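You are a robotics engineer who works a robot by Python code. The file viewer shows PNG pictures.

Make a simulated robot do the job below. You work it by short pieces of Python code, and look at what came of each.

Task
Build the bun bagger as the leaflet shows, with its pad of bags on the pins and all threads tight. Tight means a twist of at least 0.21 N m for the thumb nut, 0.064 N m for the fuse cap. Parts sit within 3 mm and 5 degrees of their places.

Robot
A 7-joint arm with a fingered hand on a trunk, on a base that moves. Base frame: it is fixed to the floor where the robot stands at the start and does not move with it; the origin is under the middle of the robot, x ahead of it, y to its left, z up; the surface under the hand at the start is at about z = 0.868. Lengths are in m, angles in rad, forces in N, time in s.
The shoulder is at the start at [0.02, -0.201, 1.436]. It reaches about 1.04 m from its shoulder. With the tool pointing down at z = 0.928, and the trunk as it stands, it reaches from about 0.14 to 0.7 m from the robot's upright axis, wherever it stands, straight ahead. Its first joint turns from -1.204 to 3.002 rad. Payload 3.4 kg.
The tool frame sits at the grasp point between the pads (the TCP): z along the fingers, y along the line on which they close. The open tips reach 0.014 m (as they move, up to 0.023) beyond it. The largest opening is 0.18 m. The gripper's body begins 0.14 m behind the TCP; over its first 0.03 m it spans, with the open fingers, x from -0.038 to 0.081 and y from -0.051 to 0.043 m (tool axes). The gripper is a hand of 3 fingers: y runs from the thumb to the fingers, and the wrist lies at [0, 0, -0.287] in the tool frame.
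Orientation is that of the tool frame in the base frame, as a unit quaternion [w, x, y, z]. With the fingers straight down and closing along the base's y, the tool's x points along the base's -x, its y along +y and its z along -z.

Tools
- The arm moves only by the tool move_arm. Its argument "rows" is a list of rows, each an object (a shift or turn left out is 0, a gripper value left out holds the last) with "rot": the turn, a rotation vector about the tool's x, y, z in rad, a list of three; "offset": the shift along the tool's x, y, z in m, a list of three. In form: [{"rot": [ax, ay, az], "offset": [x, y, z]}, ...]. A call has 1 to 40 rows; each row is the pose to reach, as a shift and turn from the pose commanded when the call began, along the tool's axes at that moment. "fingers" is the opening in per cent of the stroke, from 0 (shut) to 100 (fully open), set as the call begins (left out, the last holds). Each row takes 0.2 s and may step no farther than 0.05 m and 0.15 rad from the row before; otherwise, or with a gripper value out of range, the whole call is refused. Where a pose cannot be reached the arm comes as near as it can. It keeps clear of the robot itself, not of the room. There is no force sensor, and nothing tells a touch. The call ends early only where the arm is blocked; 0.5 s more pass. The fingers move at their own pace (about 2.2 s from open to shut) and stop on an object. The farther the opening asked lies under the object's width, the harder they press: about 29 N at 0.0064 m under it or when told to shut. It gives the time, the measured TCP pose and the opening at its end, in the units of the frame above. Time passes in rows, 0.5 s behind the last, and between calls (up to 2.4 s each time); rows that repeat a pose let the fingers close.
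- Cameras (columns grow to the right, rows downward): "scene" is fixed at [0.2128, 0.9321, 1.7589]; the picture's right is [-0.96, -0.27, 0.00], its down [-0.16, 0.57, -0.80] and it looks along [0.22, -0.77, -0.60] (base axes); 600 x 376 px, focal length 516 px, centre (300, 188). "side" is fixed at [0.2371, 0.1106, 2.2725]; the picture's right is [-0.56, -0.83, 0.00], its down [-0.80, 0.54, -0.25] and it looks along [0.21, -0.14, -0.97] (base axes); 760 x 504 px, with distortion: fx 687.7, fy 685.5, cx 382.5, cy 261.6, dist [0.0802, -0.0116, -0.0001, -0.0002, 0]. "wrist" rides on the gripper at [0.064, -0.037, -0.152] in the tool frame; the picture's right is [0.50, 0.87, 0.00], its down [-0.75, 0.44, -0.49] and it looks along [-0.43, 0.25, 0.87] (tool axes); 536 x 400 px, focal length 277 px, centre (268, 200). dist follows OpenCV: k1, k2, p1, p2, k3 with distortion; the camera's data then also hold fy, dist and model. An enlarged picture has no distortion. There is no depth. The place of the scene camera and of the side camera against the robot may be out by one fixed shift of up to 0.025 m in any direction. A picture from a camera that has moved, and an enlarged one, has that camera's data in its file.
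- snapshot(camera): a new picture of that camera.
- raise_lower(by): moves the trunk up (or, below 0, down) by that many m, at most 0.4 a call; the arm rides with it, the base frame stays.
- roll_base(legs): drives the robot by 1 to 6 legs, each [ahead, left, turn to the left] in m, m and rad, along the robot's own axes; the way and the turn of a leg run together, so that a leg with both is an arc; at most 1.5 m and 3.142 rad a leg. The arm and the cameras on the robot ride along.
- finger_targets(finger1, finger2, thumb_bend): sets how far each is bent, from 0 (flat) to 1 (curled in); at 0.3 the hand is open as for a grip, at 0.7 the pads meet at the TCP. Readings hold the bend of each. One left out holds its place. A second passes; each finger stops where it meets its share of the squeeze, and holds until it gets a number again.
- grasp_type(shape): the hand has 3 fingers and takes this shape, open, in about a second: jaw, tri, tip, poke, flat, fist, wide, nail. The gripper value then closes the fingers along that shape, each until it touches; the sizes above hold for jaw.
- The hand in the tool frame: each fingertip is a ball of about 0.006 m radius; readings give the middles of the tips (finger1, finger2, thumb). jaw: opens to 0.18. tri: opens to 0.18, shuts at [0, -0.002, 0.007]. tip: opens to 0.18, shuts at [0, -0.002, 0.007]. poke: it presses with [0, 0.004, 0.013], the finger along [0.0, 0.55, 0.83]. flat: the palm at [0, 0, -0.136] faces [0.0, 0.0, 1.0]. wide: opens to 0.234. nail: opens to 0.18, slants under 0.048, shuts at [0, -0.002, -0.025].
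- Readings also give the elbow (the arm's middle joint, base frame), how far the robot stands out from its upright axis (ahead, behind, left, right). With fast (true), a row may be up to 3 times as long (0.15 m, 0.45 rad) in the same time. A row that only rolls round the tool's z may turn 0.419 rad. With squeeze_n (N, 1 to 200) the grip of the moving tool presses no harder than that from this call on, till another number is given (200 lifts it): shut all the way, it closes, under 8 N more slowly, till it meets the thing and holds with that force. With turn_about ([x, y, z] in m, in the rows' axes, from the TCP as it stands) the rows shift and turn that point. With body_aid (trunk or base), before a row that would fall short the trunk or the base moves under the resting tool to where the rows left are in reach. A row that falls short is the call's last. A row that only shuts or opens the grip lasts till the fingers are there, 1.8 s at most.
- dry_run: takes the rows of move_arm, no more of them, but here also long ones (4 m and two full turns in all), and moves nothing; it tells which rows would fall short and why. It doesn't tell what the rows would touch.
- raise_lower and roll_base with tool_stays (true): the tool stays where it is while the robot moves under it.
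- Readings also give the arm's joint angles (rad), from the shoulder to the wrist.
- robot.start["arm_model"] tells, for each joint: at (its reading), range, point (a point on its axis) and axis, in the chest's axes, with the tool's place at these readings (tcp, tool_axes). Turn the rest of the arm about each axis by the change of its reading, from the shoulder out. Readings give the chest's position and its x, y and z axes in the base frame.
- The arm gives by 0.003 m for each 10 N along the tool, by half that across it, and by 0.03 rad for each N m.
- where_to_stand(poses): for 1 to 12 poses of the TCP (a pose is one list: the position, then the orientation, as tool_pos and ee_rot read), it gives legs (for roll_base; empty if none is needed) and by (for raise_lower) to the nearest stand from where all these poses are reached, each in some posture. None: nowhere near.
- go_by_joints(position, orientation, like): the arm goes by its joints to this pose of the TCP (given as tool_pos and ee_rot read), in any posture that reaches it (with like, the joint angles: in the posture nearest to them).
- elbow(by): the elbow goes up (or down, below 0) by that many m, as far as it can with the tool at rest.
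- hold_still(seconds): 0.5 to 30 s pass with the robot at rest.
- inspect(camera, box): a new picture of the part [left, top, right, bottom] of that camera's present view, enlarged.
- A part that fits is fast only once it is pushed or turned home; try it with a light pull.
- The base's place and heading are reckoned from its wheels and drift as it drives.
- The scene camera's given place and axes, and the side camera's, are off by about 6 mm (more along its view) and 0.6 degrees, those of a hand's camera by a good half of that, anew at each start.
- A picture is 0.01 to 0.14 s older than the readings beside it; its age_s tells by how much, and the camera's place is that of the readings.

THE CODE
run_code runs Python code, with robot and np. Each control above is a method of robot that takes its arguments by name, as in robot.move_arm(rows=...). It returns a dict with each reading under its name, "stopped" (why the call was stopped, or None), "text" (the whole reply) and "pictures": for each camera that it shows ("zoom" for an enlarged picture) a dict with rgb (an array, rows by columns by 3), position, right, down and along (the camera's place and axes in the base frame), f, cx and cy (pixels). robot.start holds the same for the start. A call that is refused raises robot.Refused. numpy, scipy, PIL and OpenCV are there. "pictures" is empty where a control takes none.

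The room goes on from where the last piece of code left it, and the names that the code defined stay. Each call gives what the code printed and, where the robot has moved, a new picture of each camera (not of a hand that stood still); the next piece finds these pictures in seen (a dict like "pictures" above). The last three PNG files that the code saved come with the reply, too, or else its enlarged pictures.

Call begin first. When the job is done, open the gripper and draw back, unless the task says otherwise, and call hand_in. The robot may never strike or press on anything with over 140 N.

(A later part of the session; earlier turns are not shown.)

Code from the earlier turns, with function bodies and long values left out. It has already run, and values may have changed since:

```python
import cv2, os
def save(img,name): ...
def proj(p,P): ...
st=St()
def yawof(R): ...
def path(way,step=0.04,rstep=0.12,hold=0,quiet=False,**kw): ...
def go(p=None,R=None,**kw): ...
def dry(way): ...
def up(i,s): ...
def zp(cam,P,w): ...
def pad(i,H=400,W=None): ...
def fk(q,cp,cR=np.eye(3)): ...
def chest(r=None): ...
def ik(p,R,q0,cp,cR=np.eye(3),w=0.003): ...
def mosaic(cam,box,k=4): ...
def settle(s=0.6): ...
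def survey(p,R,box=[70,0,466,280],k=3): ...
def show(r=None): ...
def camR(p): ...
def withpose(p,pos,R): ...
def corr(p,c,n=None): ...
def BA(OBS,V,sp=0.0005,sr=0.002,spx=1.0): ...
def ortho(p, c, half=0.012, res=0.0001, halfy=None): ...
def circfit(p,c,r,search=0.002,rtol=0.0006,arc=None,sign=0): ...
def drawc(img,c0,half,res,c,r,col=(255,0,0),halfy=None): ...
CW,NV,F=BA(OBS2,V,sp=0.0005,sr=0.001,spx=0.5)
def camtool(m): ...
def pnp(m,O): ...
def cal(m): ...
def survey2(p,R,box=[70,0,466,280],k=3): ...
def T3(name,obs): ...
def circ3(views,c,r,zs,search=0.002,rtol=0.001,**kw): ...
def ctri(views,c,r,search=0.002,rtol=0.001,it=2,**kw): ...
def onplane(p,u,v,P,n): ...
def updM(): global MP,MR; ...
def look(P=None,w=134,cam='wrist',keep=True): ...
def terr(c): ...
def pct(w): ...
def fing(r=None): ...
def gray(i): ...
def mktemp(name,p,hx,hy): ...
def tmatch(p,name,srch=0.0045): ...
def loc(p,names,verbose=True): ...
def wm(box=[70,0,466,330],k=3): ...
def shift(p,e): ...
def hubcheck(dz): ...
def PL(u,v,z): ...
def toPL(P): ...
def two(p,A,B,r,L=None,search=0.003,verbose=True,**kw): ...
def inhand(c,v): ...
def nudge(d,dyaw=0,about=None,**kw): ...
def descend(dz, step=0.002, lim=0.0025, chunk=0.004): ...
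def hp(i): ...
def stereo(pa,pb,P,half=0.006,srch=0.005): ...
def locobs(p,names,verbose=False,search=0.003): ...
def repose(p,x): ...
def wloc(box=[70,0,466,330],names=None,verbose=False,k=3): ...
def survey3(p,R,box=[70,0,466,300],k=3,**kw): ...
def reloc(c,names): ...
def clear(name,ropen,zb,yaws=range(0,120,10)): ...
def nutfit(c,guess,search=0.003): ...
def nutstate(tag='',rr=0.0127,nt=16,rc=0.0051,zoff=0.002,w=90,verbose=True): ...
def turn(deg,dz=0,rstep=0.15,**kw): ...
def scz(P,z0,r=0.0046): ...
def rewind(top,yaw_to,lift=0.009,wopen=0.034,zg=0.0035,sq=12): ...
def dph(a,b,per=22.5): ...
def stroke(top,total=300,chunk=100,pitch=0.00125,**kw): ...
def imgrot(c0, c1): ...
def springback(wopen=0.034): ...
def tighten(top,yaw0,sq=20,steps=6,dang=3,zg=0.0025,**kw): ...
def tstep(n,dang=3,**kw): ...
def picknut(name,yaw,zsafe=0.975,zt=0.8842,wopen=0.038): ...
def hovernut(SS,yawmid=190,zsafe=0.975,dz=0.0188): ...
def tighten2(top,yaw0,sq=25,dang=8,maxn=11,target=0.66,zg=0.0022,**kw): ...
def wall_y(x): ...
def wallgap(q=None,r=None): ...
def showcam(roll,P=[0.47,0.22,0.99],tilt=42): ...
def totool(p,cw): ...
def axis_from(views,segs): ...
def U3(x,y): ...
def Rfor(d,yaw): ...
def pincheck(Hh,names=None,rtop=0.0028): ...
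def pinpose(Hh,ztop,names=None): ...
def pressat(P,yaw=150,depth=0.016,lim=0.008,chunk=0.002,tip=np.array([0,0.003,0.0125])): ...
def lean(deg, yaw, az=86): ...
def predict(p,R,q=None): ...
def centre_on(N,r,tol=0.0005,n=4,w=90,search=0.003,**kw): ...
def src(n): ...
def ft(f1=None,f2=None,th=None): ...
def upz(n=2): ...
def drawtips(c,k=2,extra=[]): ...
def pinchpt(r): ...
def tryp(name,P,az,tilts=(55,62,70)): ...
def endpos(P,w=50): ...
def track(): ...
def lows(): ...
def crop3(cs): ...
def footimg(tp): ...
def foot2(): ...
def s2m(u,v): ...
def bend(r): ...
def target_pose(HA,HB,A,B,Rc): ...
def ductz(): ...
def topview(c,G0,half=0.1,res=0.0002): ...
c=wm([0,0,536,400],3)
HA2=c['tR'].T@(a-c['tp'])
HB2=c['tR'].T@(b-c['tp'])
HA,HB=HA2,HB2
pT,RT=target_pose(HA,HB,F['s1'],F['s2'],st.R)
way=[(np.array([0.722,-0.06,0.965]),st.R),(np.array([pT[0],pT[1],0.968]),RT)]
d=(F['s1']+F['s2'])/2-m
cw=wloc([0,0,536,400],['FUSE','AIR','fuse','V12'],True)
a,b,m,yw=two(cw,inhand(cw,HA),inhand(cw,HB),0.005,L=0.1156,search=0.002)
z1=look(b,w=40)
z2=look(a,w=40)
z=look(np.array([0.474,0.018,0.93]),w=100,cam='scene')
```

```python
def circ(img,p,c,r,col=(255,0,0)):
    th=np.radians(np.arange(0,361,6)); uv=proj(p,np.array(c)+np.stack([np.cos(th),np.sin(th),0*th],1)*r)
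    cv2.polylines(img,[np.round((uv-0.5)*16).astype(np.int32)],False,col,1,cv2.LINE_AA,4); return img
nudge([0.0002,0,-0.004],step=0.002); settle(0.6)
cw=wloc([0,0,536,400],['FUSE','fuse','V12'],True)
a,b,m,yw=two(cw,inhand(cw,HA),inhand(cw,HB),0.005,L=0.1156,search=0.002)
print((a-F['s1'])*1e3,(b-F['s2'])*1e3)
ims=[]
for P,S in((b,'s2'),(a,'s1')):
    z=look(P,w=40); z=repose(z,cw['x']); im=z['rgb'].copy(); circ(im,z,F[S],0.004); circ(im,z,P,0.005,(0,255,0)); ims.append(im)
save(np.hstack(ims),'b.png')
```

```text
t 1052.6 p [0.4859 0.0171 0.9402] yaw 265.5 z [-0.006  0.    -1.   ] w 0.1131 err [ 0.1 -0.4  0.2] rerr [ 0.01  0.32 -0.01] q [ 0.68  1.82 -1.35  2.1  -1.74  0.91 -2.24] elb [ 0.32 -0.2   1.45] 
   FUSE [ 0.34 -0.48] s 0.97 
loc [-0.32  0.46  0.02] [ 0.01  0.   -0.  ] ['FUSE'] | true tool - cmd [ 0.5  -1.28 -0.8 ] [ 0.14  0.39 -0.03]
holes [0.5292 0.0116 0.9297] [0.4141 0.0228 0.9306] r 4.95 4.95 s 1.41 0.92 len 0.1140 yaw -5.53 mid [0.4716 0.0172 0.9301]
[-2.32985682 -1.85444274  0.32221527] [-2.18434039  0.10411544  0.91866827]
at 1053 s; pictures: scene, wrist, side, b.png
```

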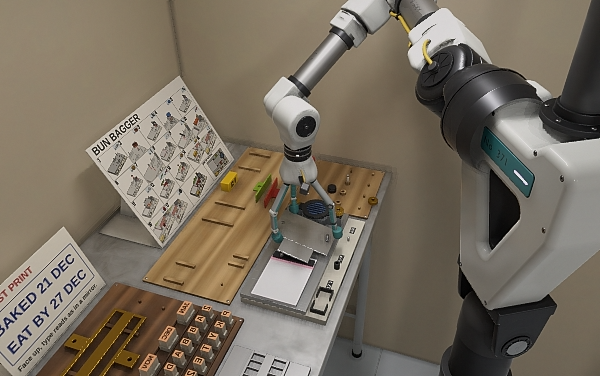

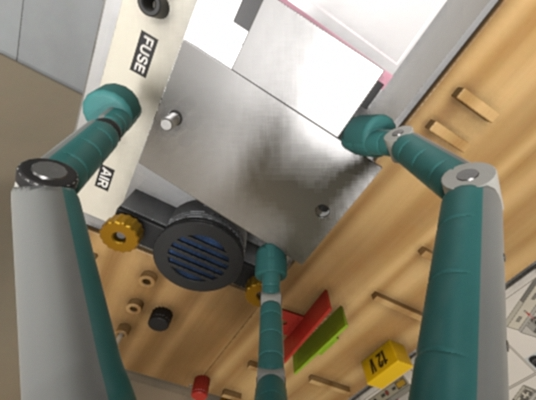

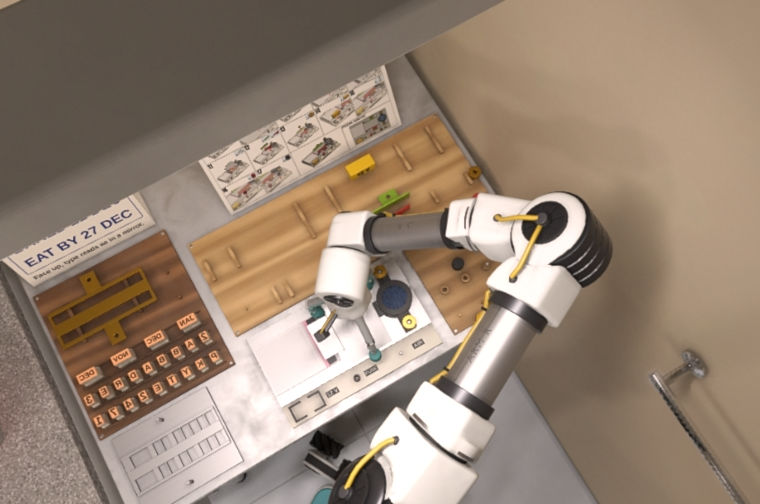

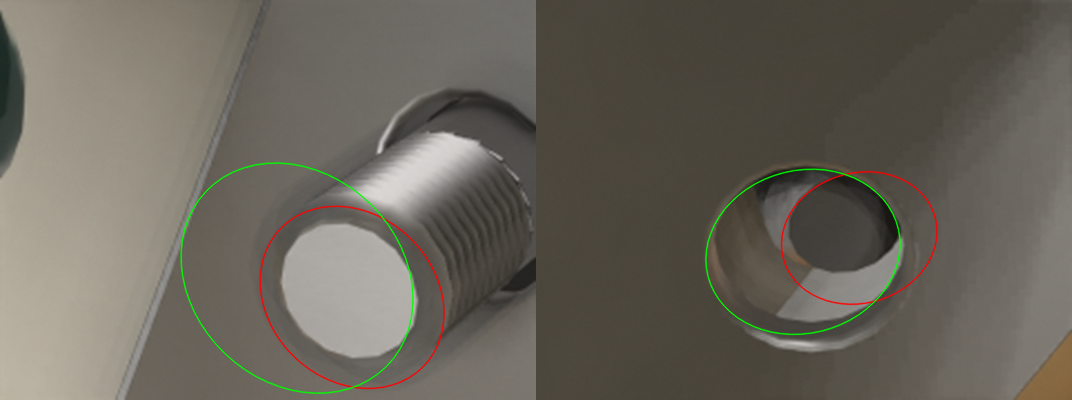

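```python
print(st.r['fingertips'],st.r['bend'])
z=look(F['s1'],w=40,cam='scene'); z1=look(np.array([0.474,0.018,0.92]),w=100,cam='scene')
z2=look(F['s1'],w=40,cam='side')
save(np.hstack([z['rgb'],z1['rgb']]),'a.png'); save(z2['rgb'],'c.png')
save(cw['rgb'],'b.png')
```

```text
[[0.0475, 0.0292, 0.0082], [-0.0479, 0.0298, 0.0076], [0.0006, -0.0921, 0.0086]] [0.48, 0.48, 0.32]
at 1053 s; pictures: a.png, c.png, b.png
```

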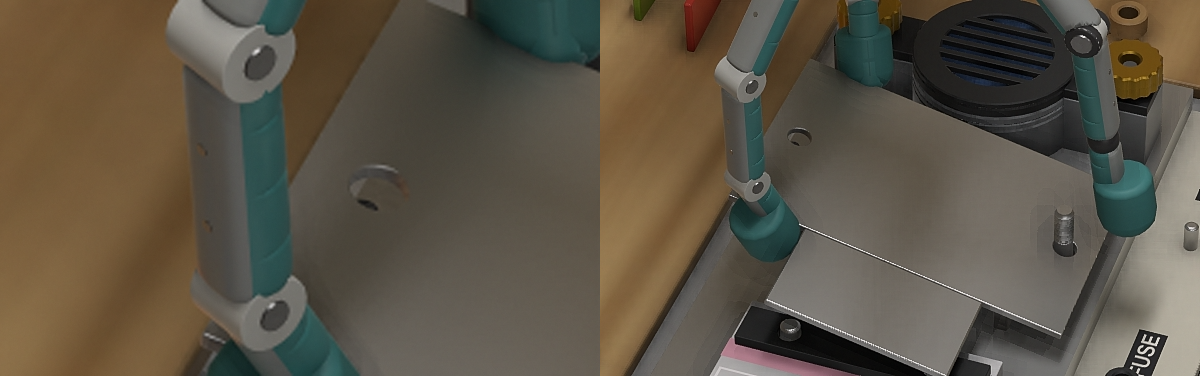

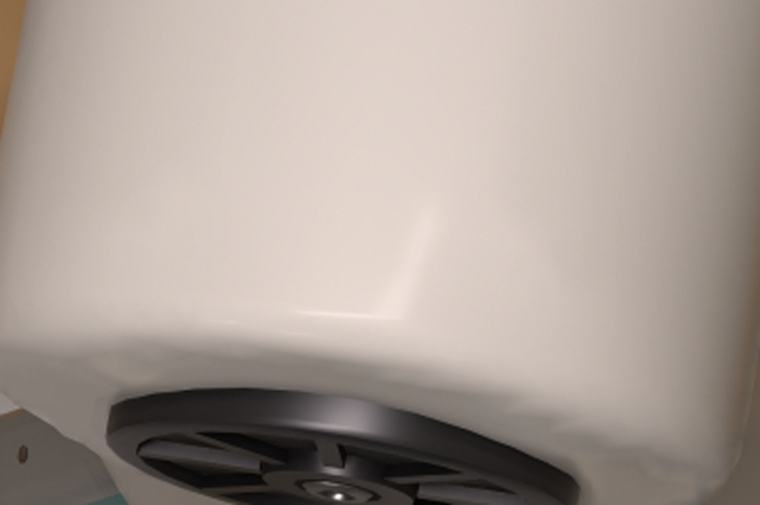

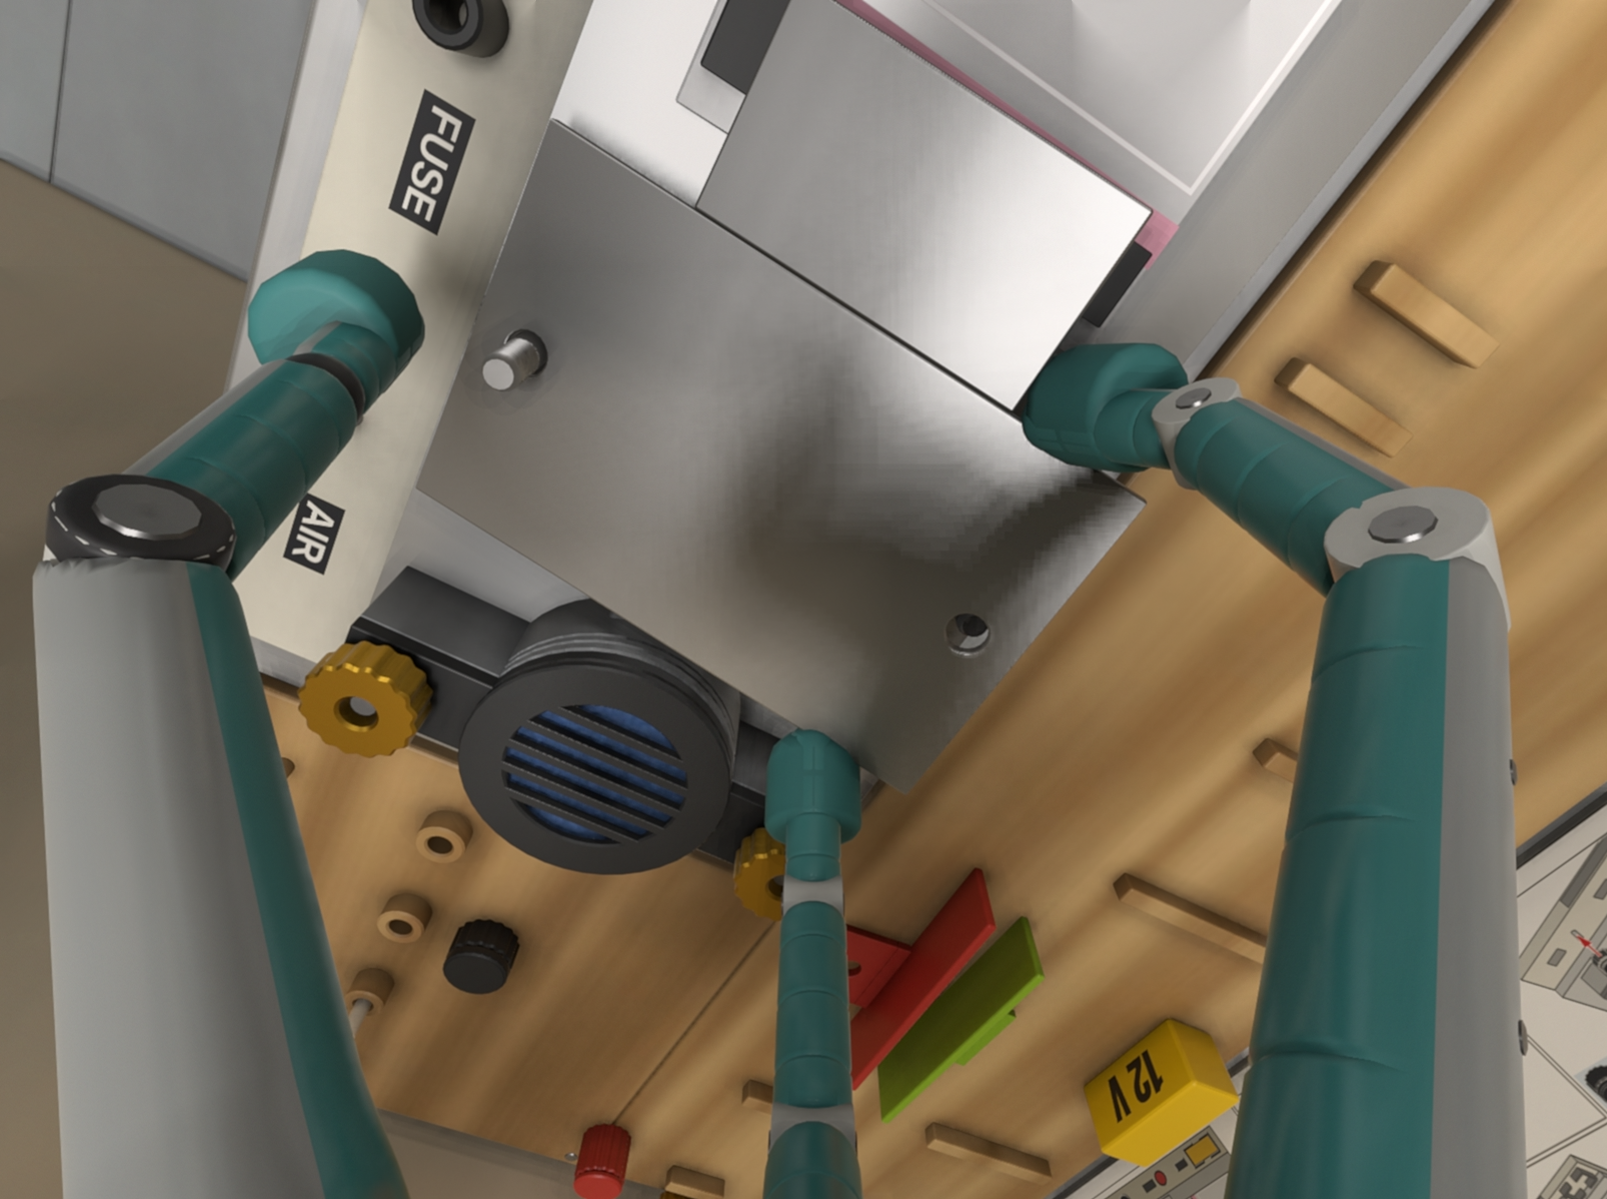

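```python
def holeview():
    cw=wloc([0,0,536,400],['FUSE','fuse','AIR','s2'],False)
    ims=[]
    for S in ('s2','s1'):
        z=look(F[S]+[0,0,-0.008*(S=='s2')],w=50); z=repose(z,cw['x']); im=z['rgb'].copy(); circ(im,z,F[S],0.003); ims.append(im)
    z=look(F['s1'],w=30,cam='scene'); im=z['rgb'].copy(); circ(im,z,F['s1'],0.003); ims.append(cv2.resize(im,(638,400)))
    save(np.hstack(ims),'b.png'); print(st.r['fingertips']); return cw,z
nudge([0.002,0,0],step=0.001); settle(0.6)
cw,zs=holeview()
```

```text
t 1054.0 p [0.4856 0.0166 0.9408] yaw 265.5 z [-0.007  0.002 -1.   ] w 0.1151 err [-2.2 -0.9  0.8] rerr [ 0.1   0.4  -0.01] q [ 0.68  1.82 -1.35  2.09 -1.74  0.92 -2.24] elb [ 0.32 -0.2   1.45] 
loc [-1.2   1.58 -0.25] [0.   0.04 0.01] ['FUSE', 's2'] | true tool - cmd [ 0.19 -1.33  1.04] [ 0.16  0.32 -0.12]
[[0.0475, 0.0292, 0.0082], [-0.0479, 0.0298, 0.0076], [0.0006, -0.0921, 0.0086]]
at 1055 s; pictures: scene, wrist, side, b.png
```

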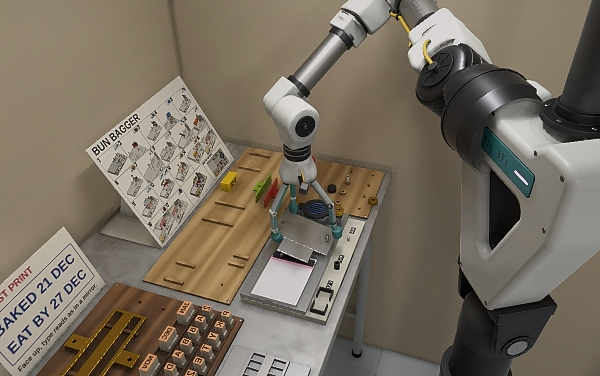

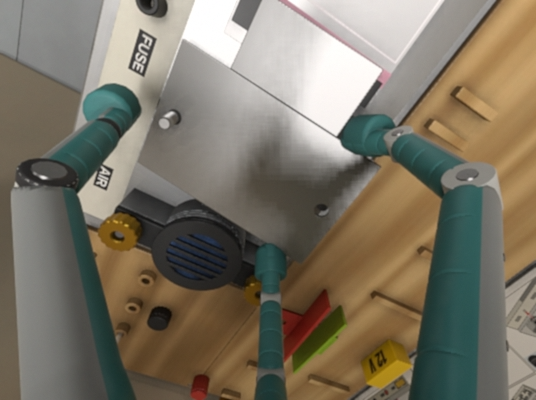

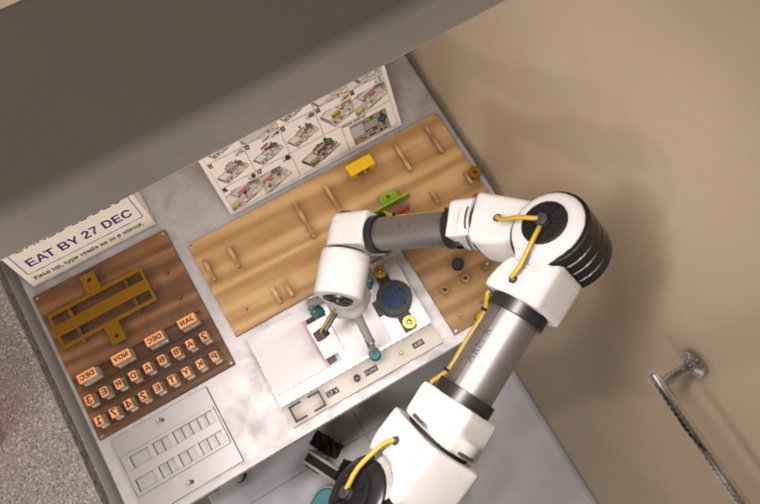

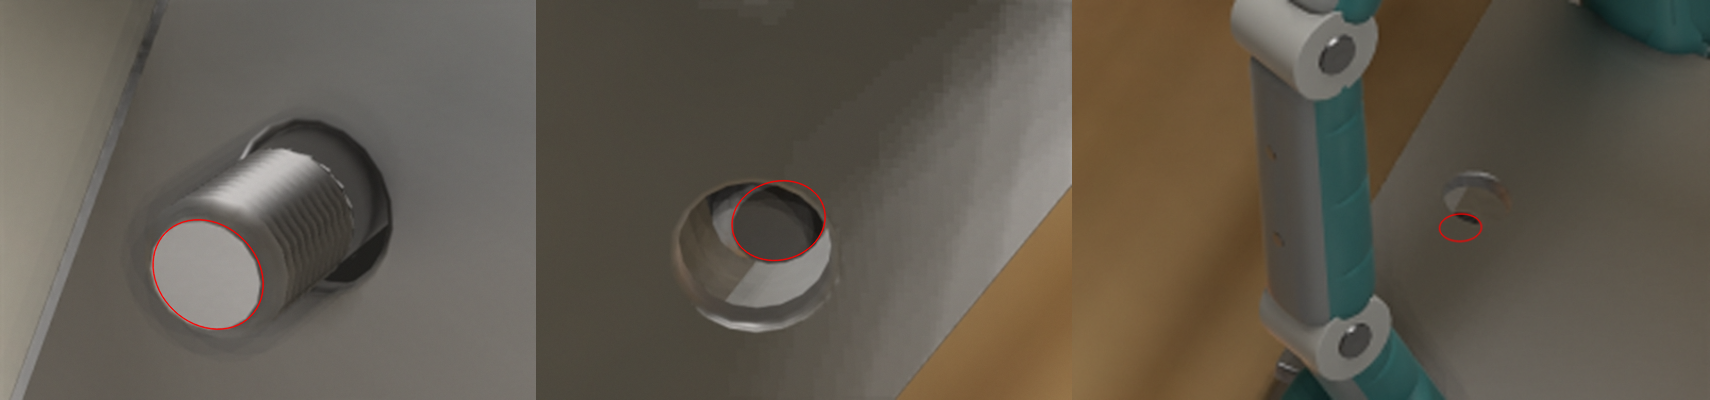

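```python
nudge([0,0.0007,-0.004],step=0.001); settle(0.6)
cw,zs=holeview()
```

```text
t 1055.9 p [0.4873 0.018  0.9366] yaw 265.5 z [-0.006  0.003 -1.   ] w 0.1151 err [-0.5 -0.2  0.6] rerr [ 0.17  0.32 -0.01] q [ 0.68  1.81 -1.35  2.09 -1.74  0.91 -2.23] elb [ 0.32 -0.2   1.45] 
loc [-0.63 -0.13 -0.86] [-0.01 -0.    0.  ] ['FUSE', 's2'] | true tool - cmd [ 0.81 -0.61  1.62] [0.15 0.38 0.04]
[[0.0475, 0.0292, 0.0082], [-0.0479, 0.0298, 0.0076], [0.0006, -0.0921, 0.0086]]
at 1056 s; pictures: scene, wrist, side, b.png
```

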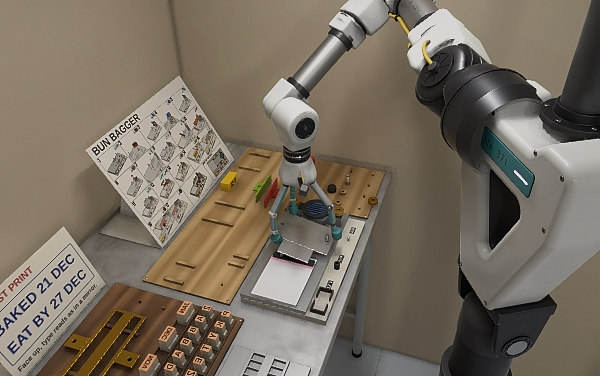

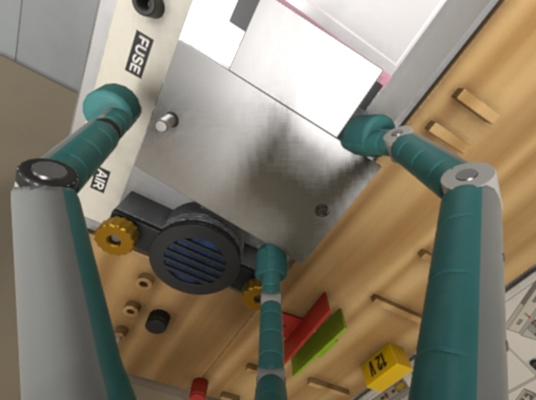

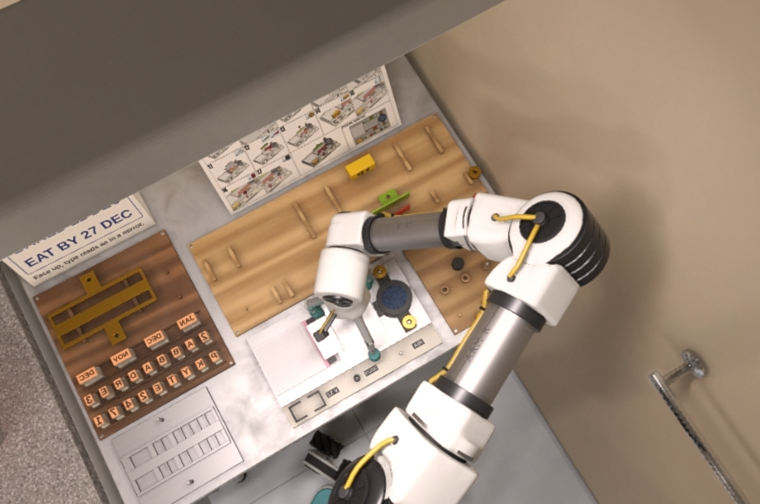

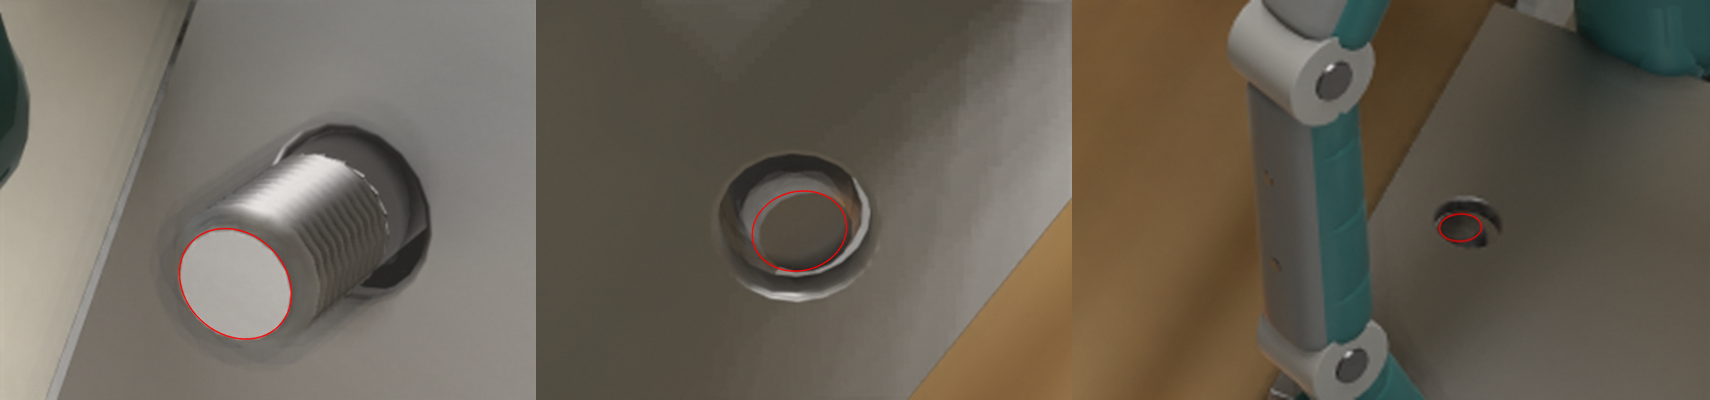

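```python
ft(None,None,0.28)
descend(0.008,step=0.001,lim=0.003,chunk=0.004)
cw,zs=holeview()
```

```text
bend [0.48, 0.48, 0.27] [[47.5, 29.2, 8.2], [-47.9, 29.8, 7.6], [0.4, -99.7, 6.6]] None
  z cmd 0.9320 held up 1.1 mm, xy err [ 1.7 -0.8] rot [0.13 0.32 0.01] w 0.1223
  z cmd 0.9280 held up 0.9 mm, xy err [ 2.1 -1.4] rot [ 0.15  0.33 -0.05] w 0.1223
loc [-0.76  0.7   0.89] [ 0.01  0.02 -0.01] ['FUSE', 's2'] | true tool - cmd [ 1.24 -0.69  1.76] [ 0.16  0.35 -0.05]
[[0.048, 0.0297, 0.0082], [-0.0476, 0.0303, 0.0078], [0.0004, -0.0997, 0.0066]]
at 1060 s; pictures: scene, wrist, side, b.png
```

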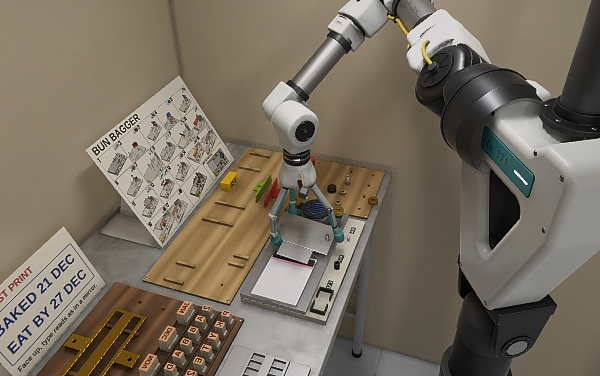

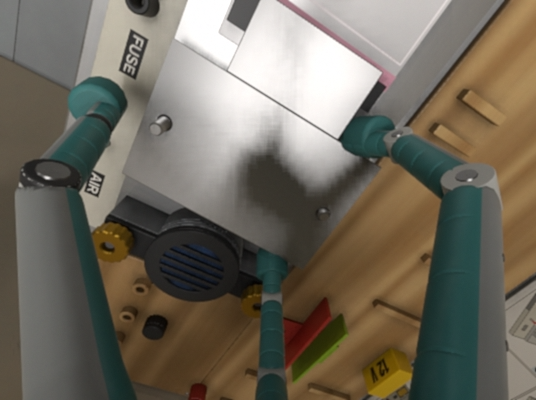

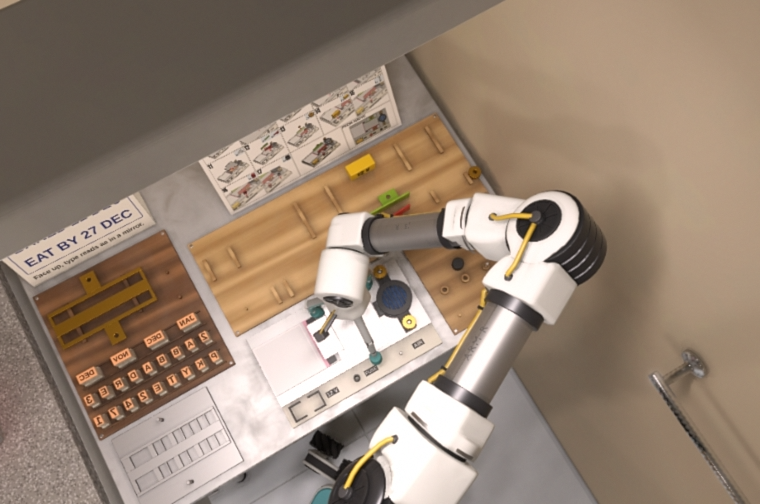

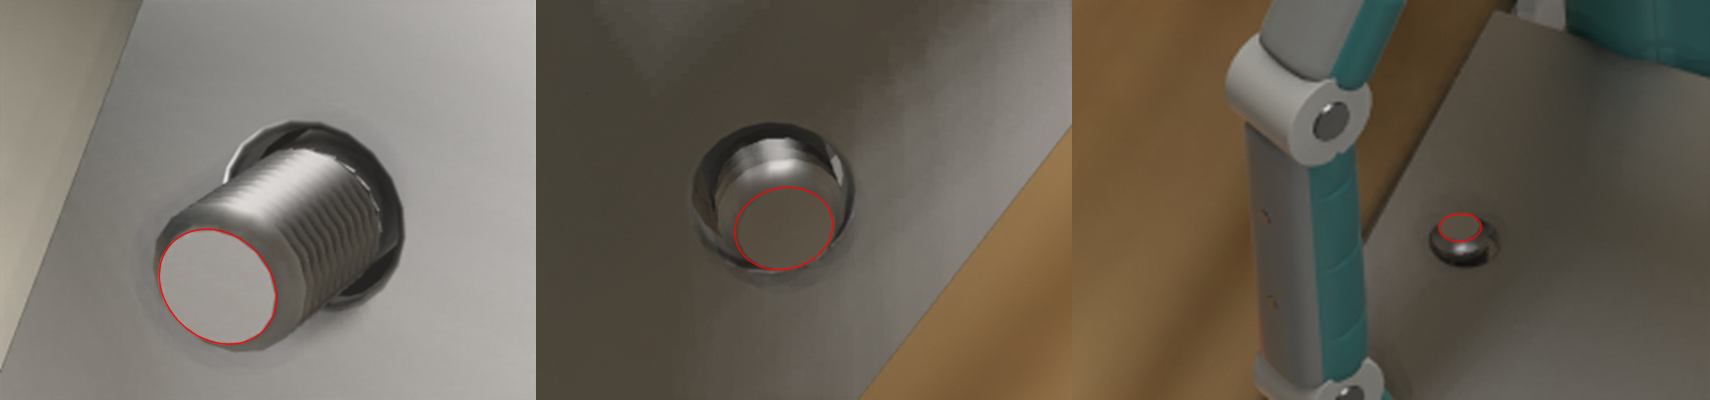

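```python
z1=look(np.array([0.474,0.025,0.92]),w=100,cam='scene'); save(z1['rgb'],'a.png'); save(cw['rgb'],'b.png')
```

```text
at 1060 s; pictures: a.png, b.png
```

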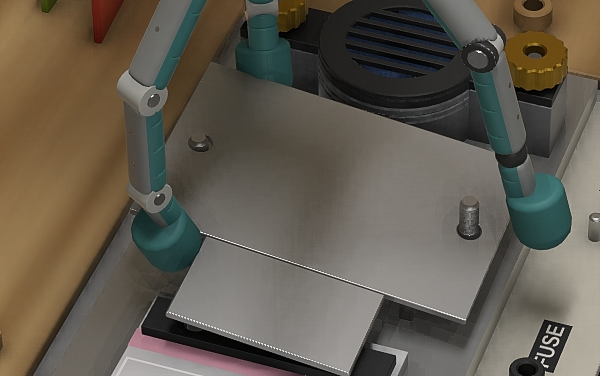

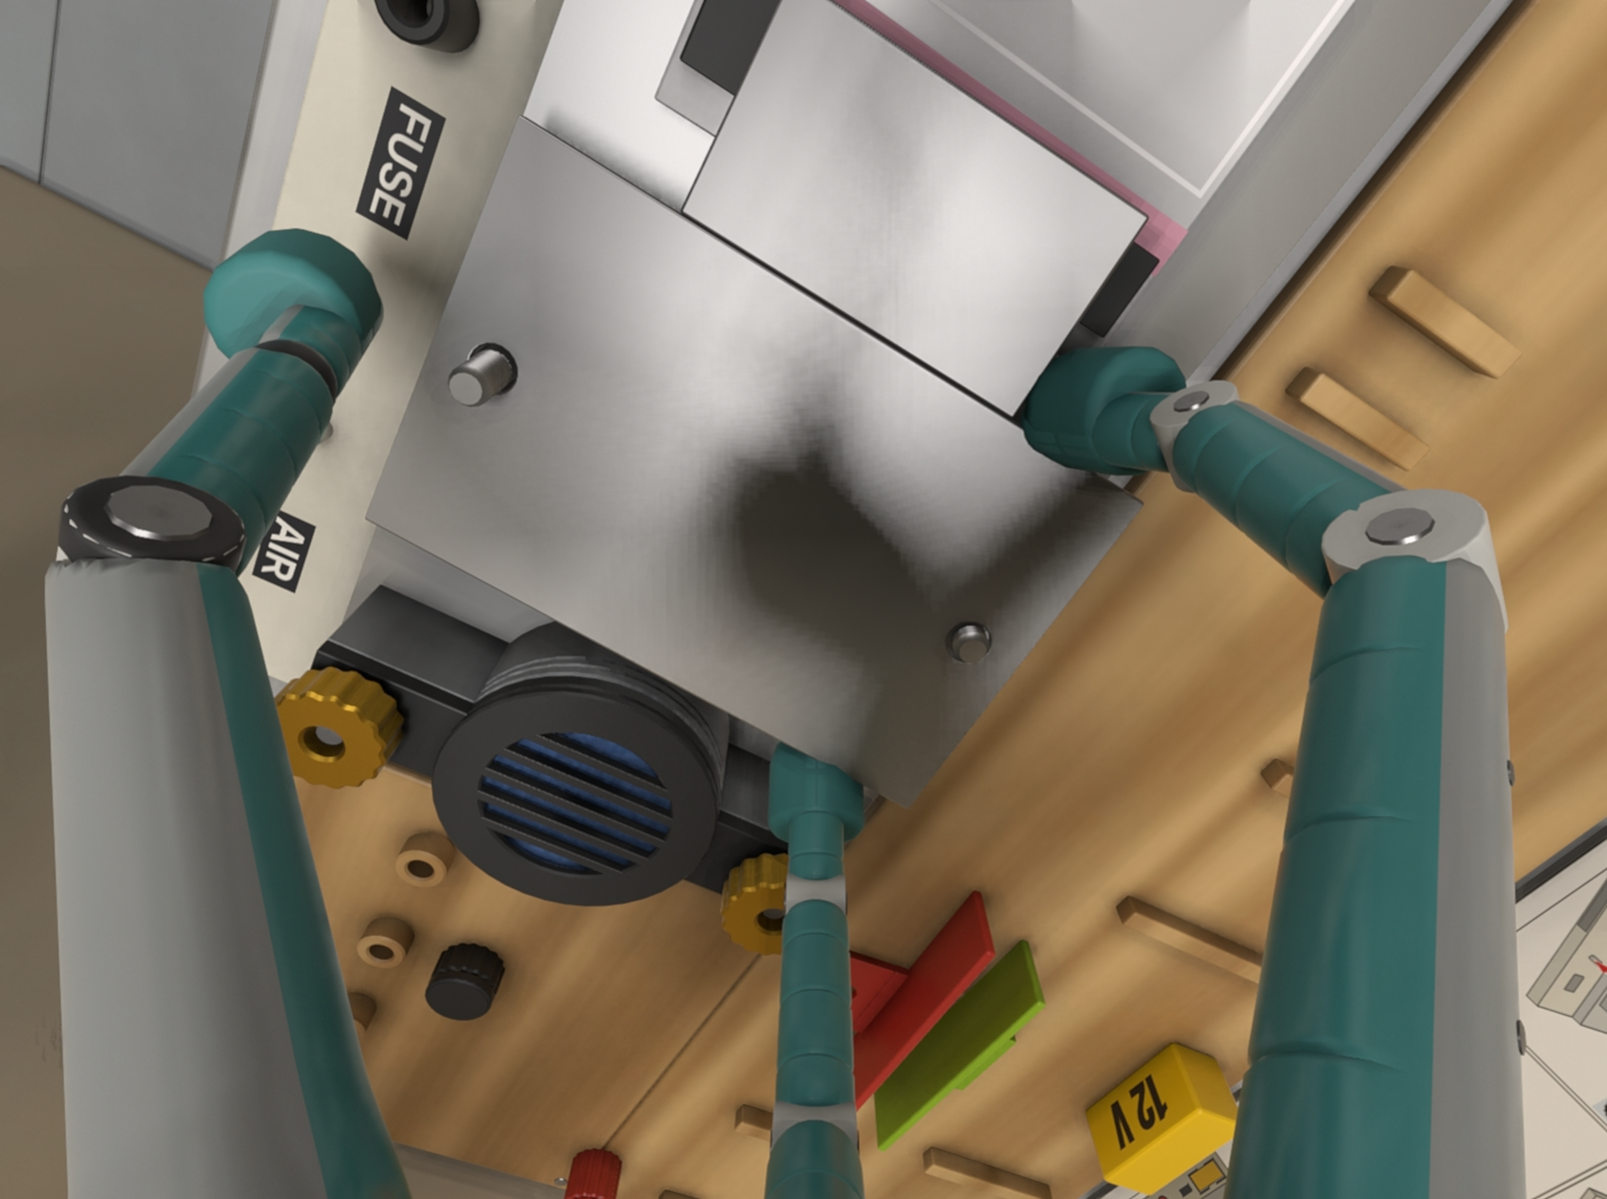

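```python
descend(0.006,step=0.001,lim=0.003,chunk=0.003)
cw,zs=holeview()
z1=look(np.array([0.474,0.025,0.92]),w=100,cam='scene'); save(z1['rgb'],'a.png')
```

```text
z cmd 0.9250 held up 0.6 mm, xy err [ 2.  -1.3] rot [-0.07 -0.14 -0.12] w 0.1224
  z cmd 0.9220 held up 1.2 mm, xy err [ 2.4 -2.2] rot [-0.13 -0.24 -0.12] w 0.1224
loc [-1.2   1.49  0.15] [0.01 0.03 0.  ] ['FUSE', 's2'] | true tool - cmd [ 1.12 -0.7   1.28] [-0.13 -0.21 -0.12]
[[0.048, 0.0297, 0.0082], [-0.0476, 0.0303, 0.0078], [0.0004, -0.0997, 0.0066]]
at 1062 s; pictures: scene, wrist, side, b.png, a.png
```

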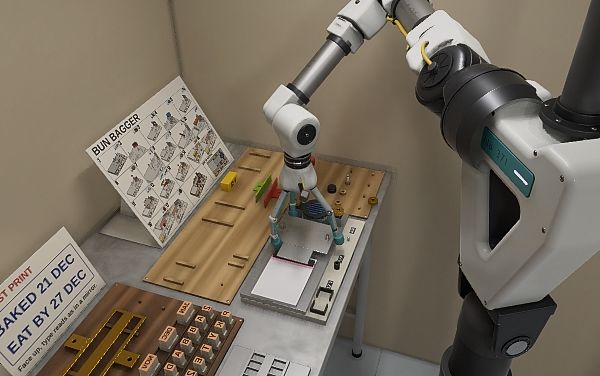

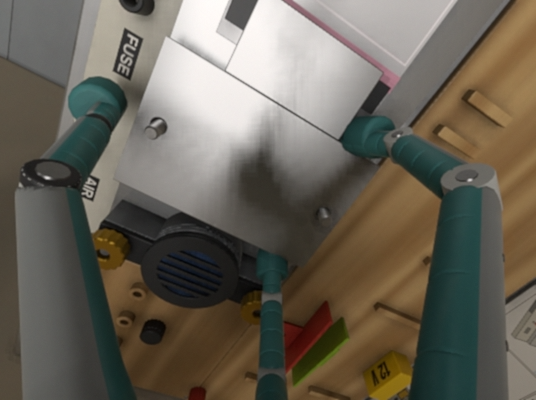

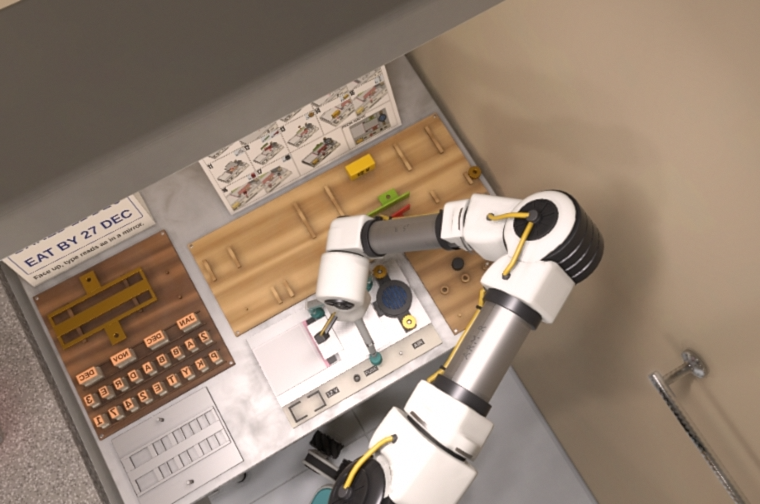

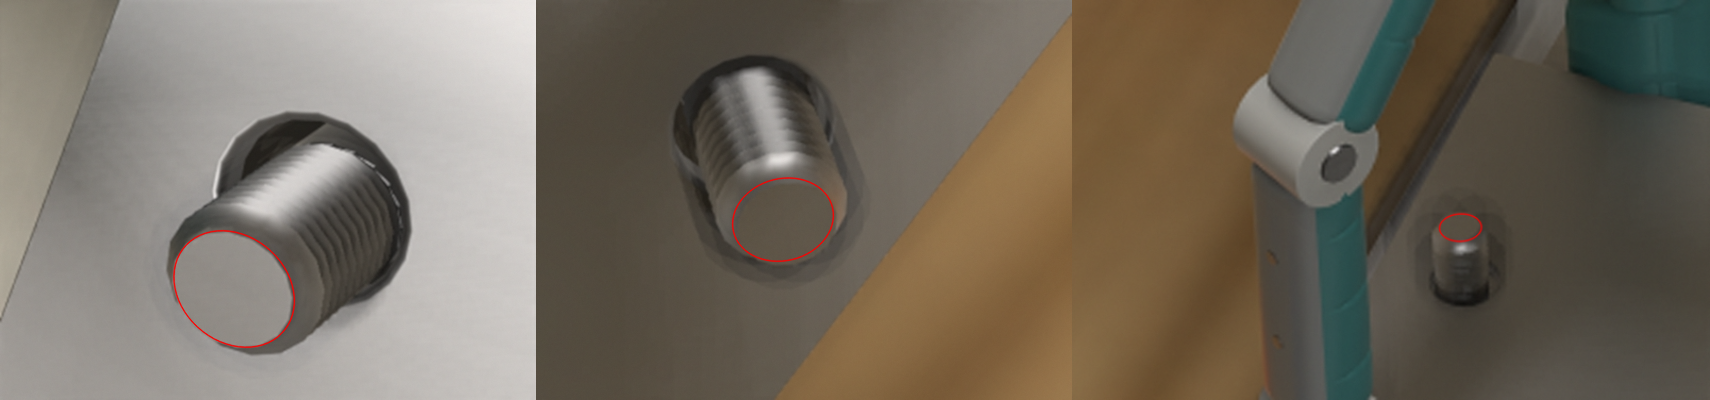

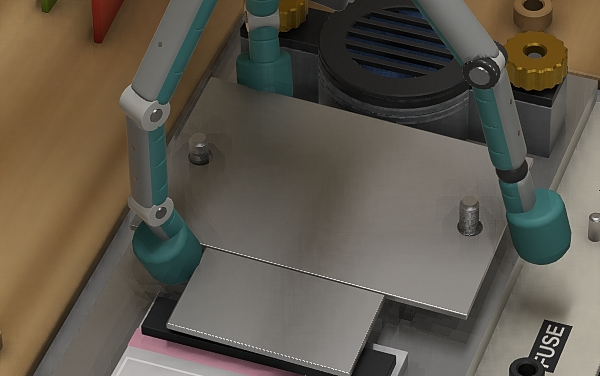

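```python
nudge([-0.001,0,0],quiet=True)
descend(0.005,step=0.001,lim=0.003,chunk=0.0025)
ft(bend(0.061),bend(0.061),None)
ft(bend(0.067),bend(0.067),None)
cw,zs=holeview()
z1=look(np.array([0.474,0.025,0.92]),w=100,cam='scene'); save(z1['rgb'],'a.png')
```

```text
z cmd 0.9195 held up 1.4 mm, xy err [ 2.6 -1.5] rot [-0.03 -0.21 -0.07] w 0.1227
  z cmd 0.9170 held up 1.9 mm, xy err [ 1.9 -1.3] rot [ 0.04 -0.24 -0.01] w 0.1227
bend [0.45, 0.45, 0.27] [[54.6, 31.2, 8.4], [-53.8, 32.0, 8.1], [0.4, -99.7, 6.6]] None
bend [0.43, 0.43, 0.27] [[57.7, 33.5, 8.3], [-58.0, 32.9, 7.7], [0.4, -99.7, 6.6]] None
loc [-1.98 -0.28  0.48] [-0.    0.01 -0.  ] ['FUSE', 's2'] | true tool - cmd [ 1.42 -1.05  0.78] [-0.11 -0.19  0.  ]
[[0.0577, 0.0335, 0.0083], [-0.058, 0.0329, 0.0077], [0.0004, -0.0997, 0.0066]]
at 1066 s; pictures: scene, wrist, side, b.png, a.png
```

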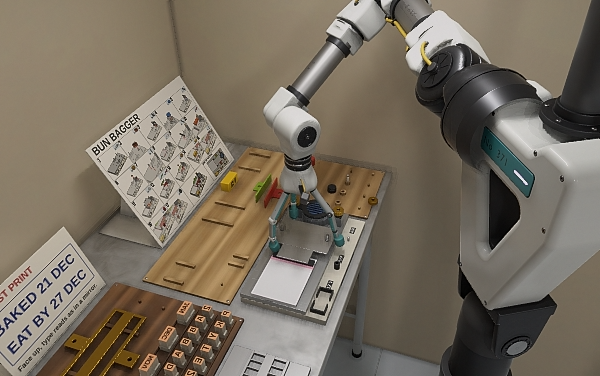

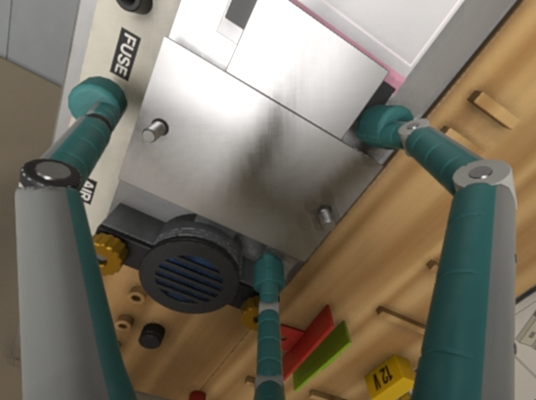

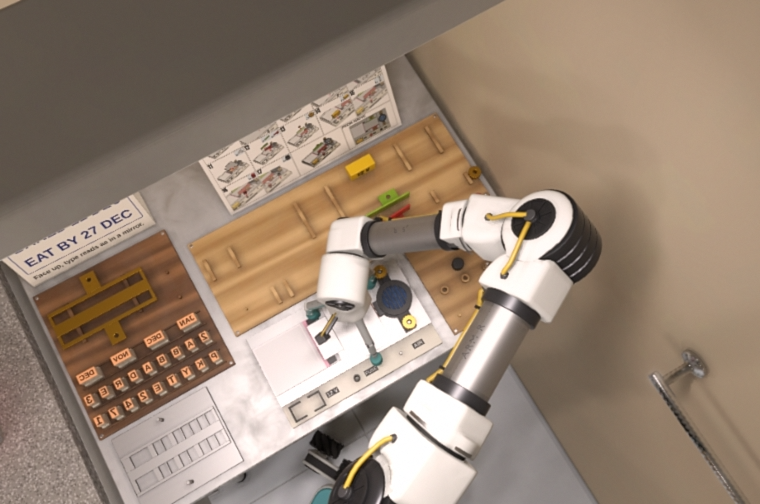

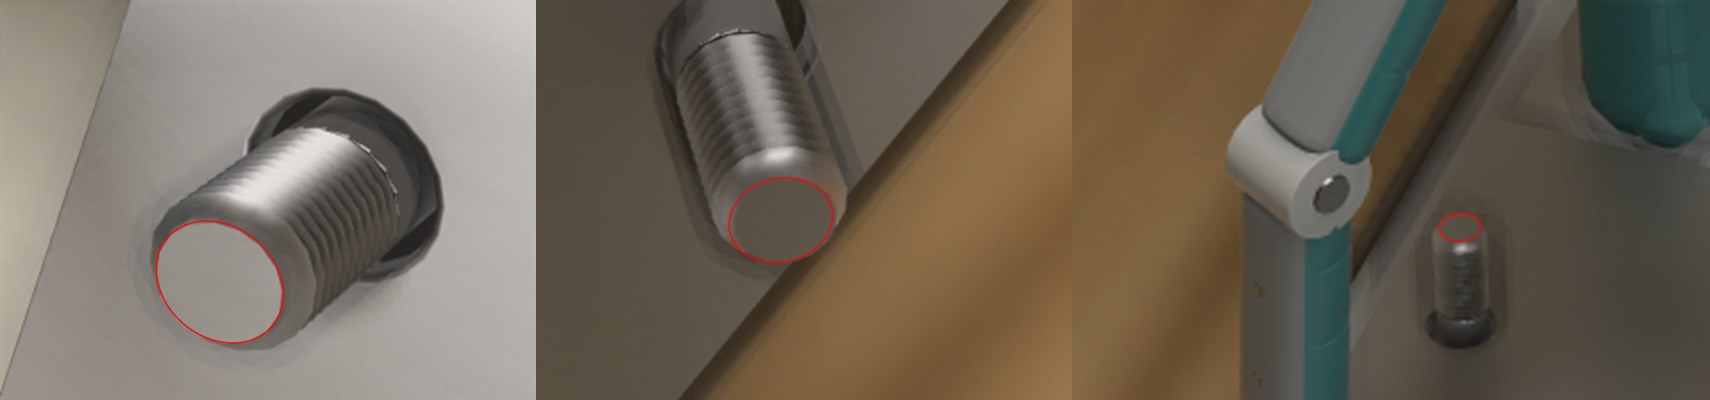

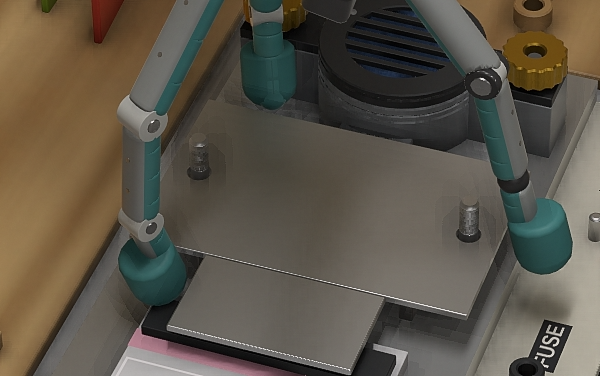

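```python
go(st.p+[0,0,0.03],step=0.008,quiet=True)
go(st.p+[0,0,0.025],step=0.02); settle(0.6)
cw=wloc([0,0,536,400],['FUSE','AIR','s1','s2','air'],True)
sc=cal(mosaic('scene',[240,190,360,290],6)) if False else look(np.array([0.474,0.035,0.91]),w=100,cam='scene')
o1=ortho(cw,np.array([0.474,0.03,0.9115]),0.09,0.0002); o2=ortho(sc,np.array([0.474,0.03,0.9115]),0.09,0.0002)
save(np.hstack([o1,o2]),'a.png')
```

```text
t 1068.1 p [0.4867 0.0179 0.9731] yaw 265.5 z [ 0.003 -0.003 -1.   ] w 0.1295 err [-0.1 -0.3  1.1] rerr [-0.17 -0.16 -0.01] q [ 0.68  1.88 -1.29  2.14 -1.7   0.96 -2.25] elb [ 0.3  -0.21  1.47] 
   FUSE [ 0.24 -1.54] s 0.96 
   AIR [ 0.05 -1.6 ] s 0.99 
   s1 [-0.31 -1.47] s 1.04 bad
   s2 [ 0.25 -1.48] s 2.12 
   air [ 0.03 -1.73] s 1.83 
loc [-0.29  1.41 -0.08] [ 0.04 -0.01  0.04] ['FUSE', 'AIR', 's2', 'air'] | true tool - cmd [ 1.1  -0.48  0.88] [-0.15 -0.24 -0.03]
at 1069 s; pictures: scene, wrist, side, a.png
```

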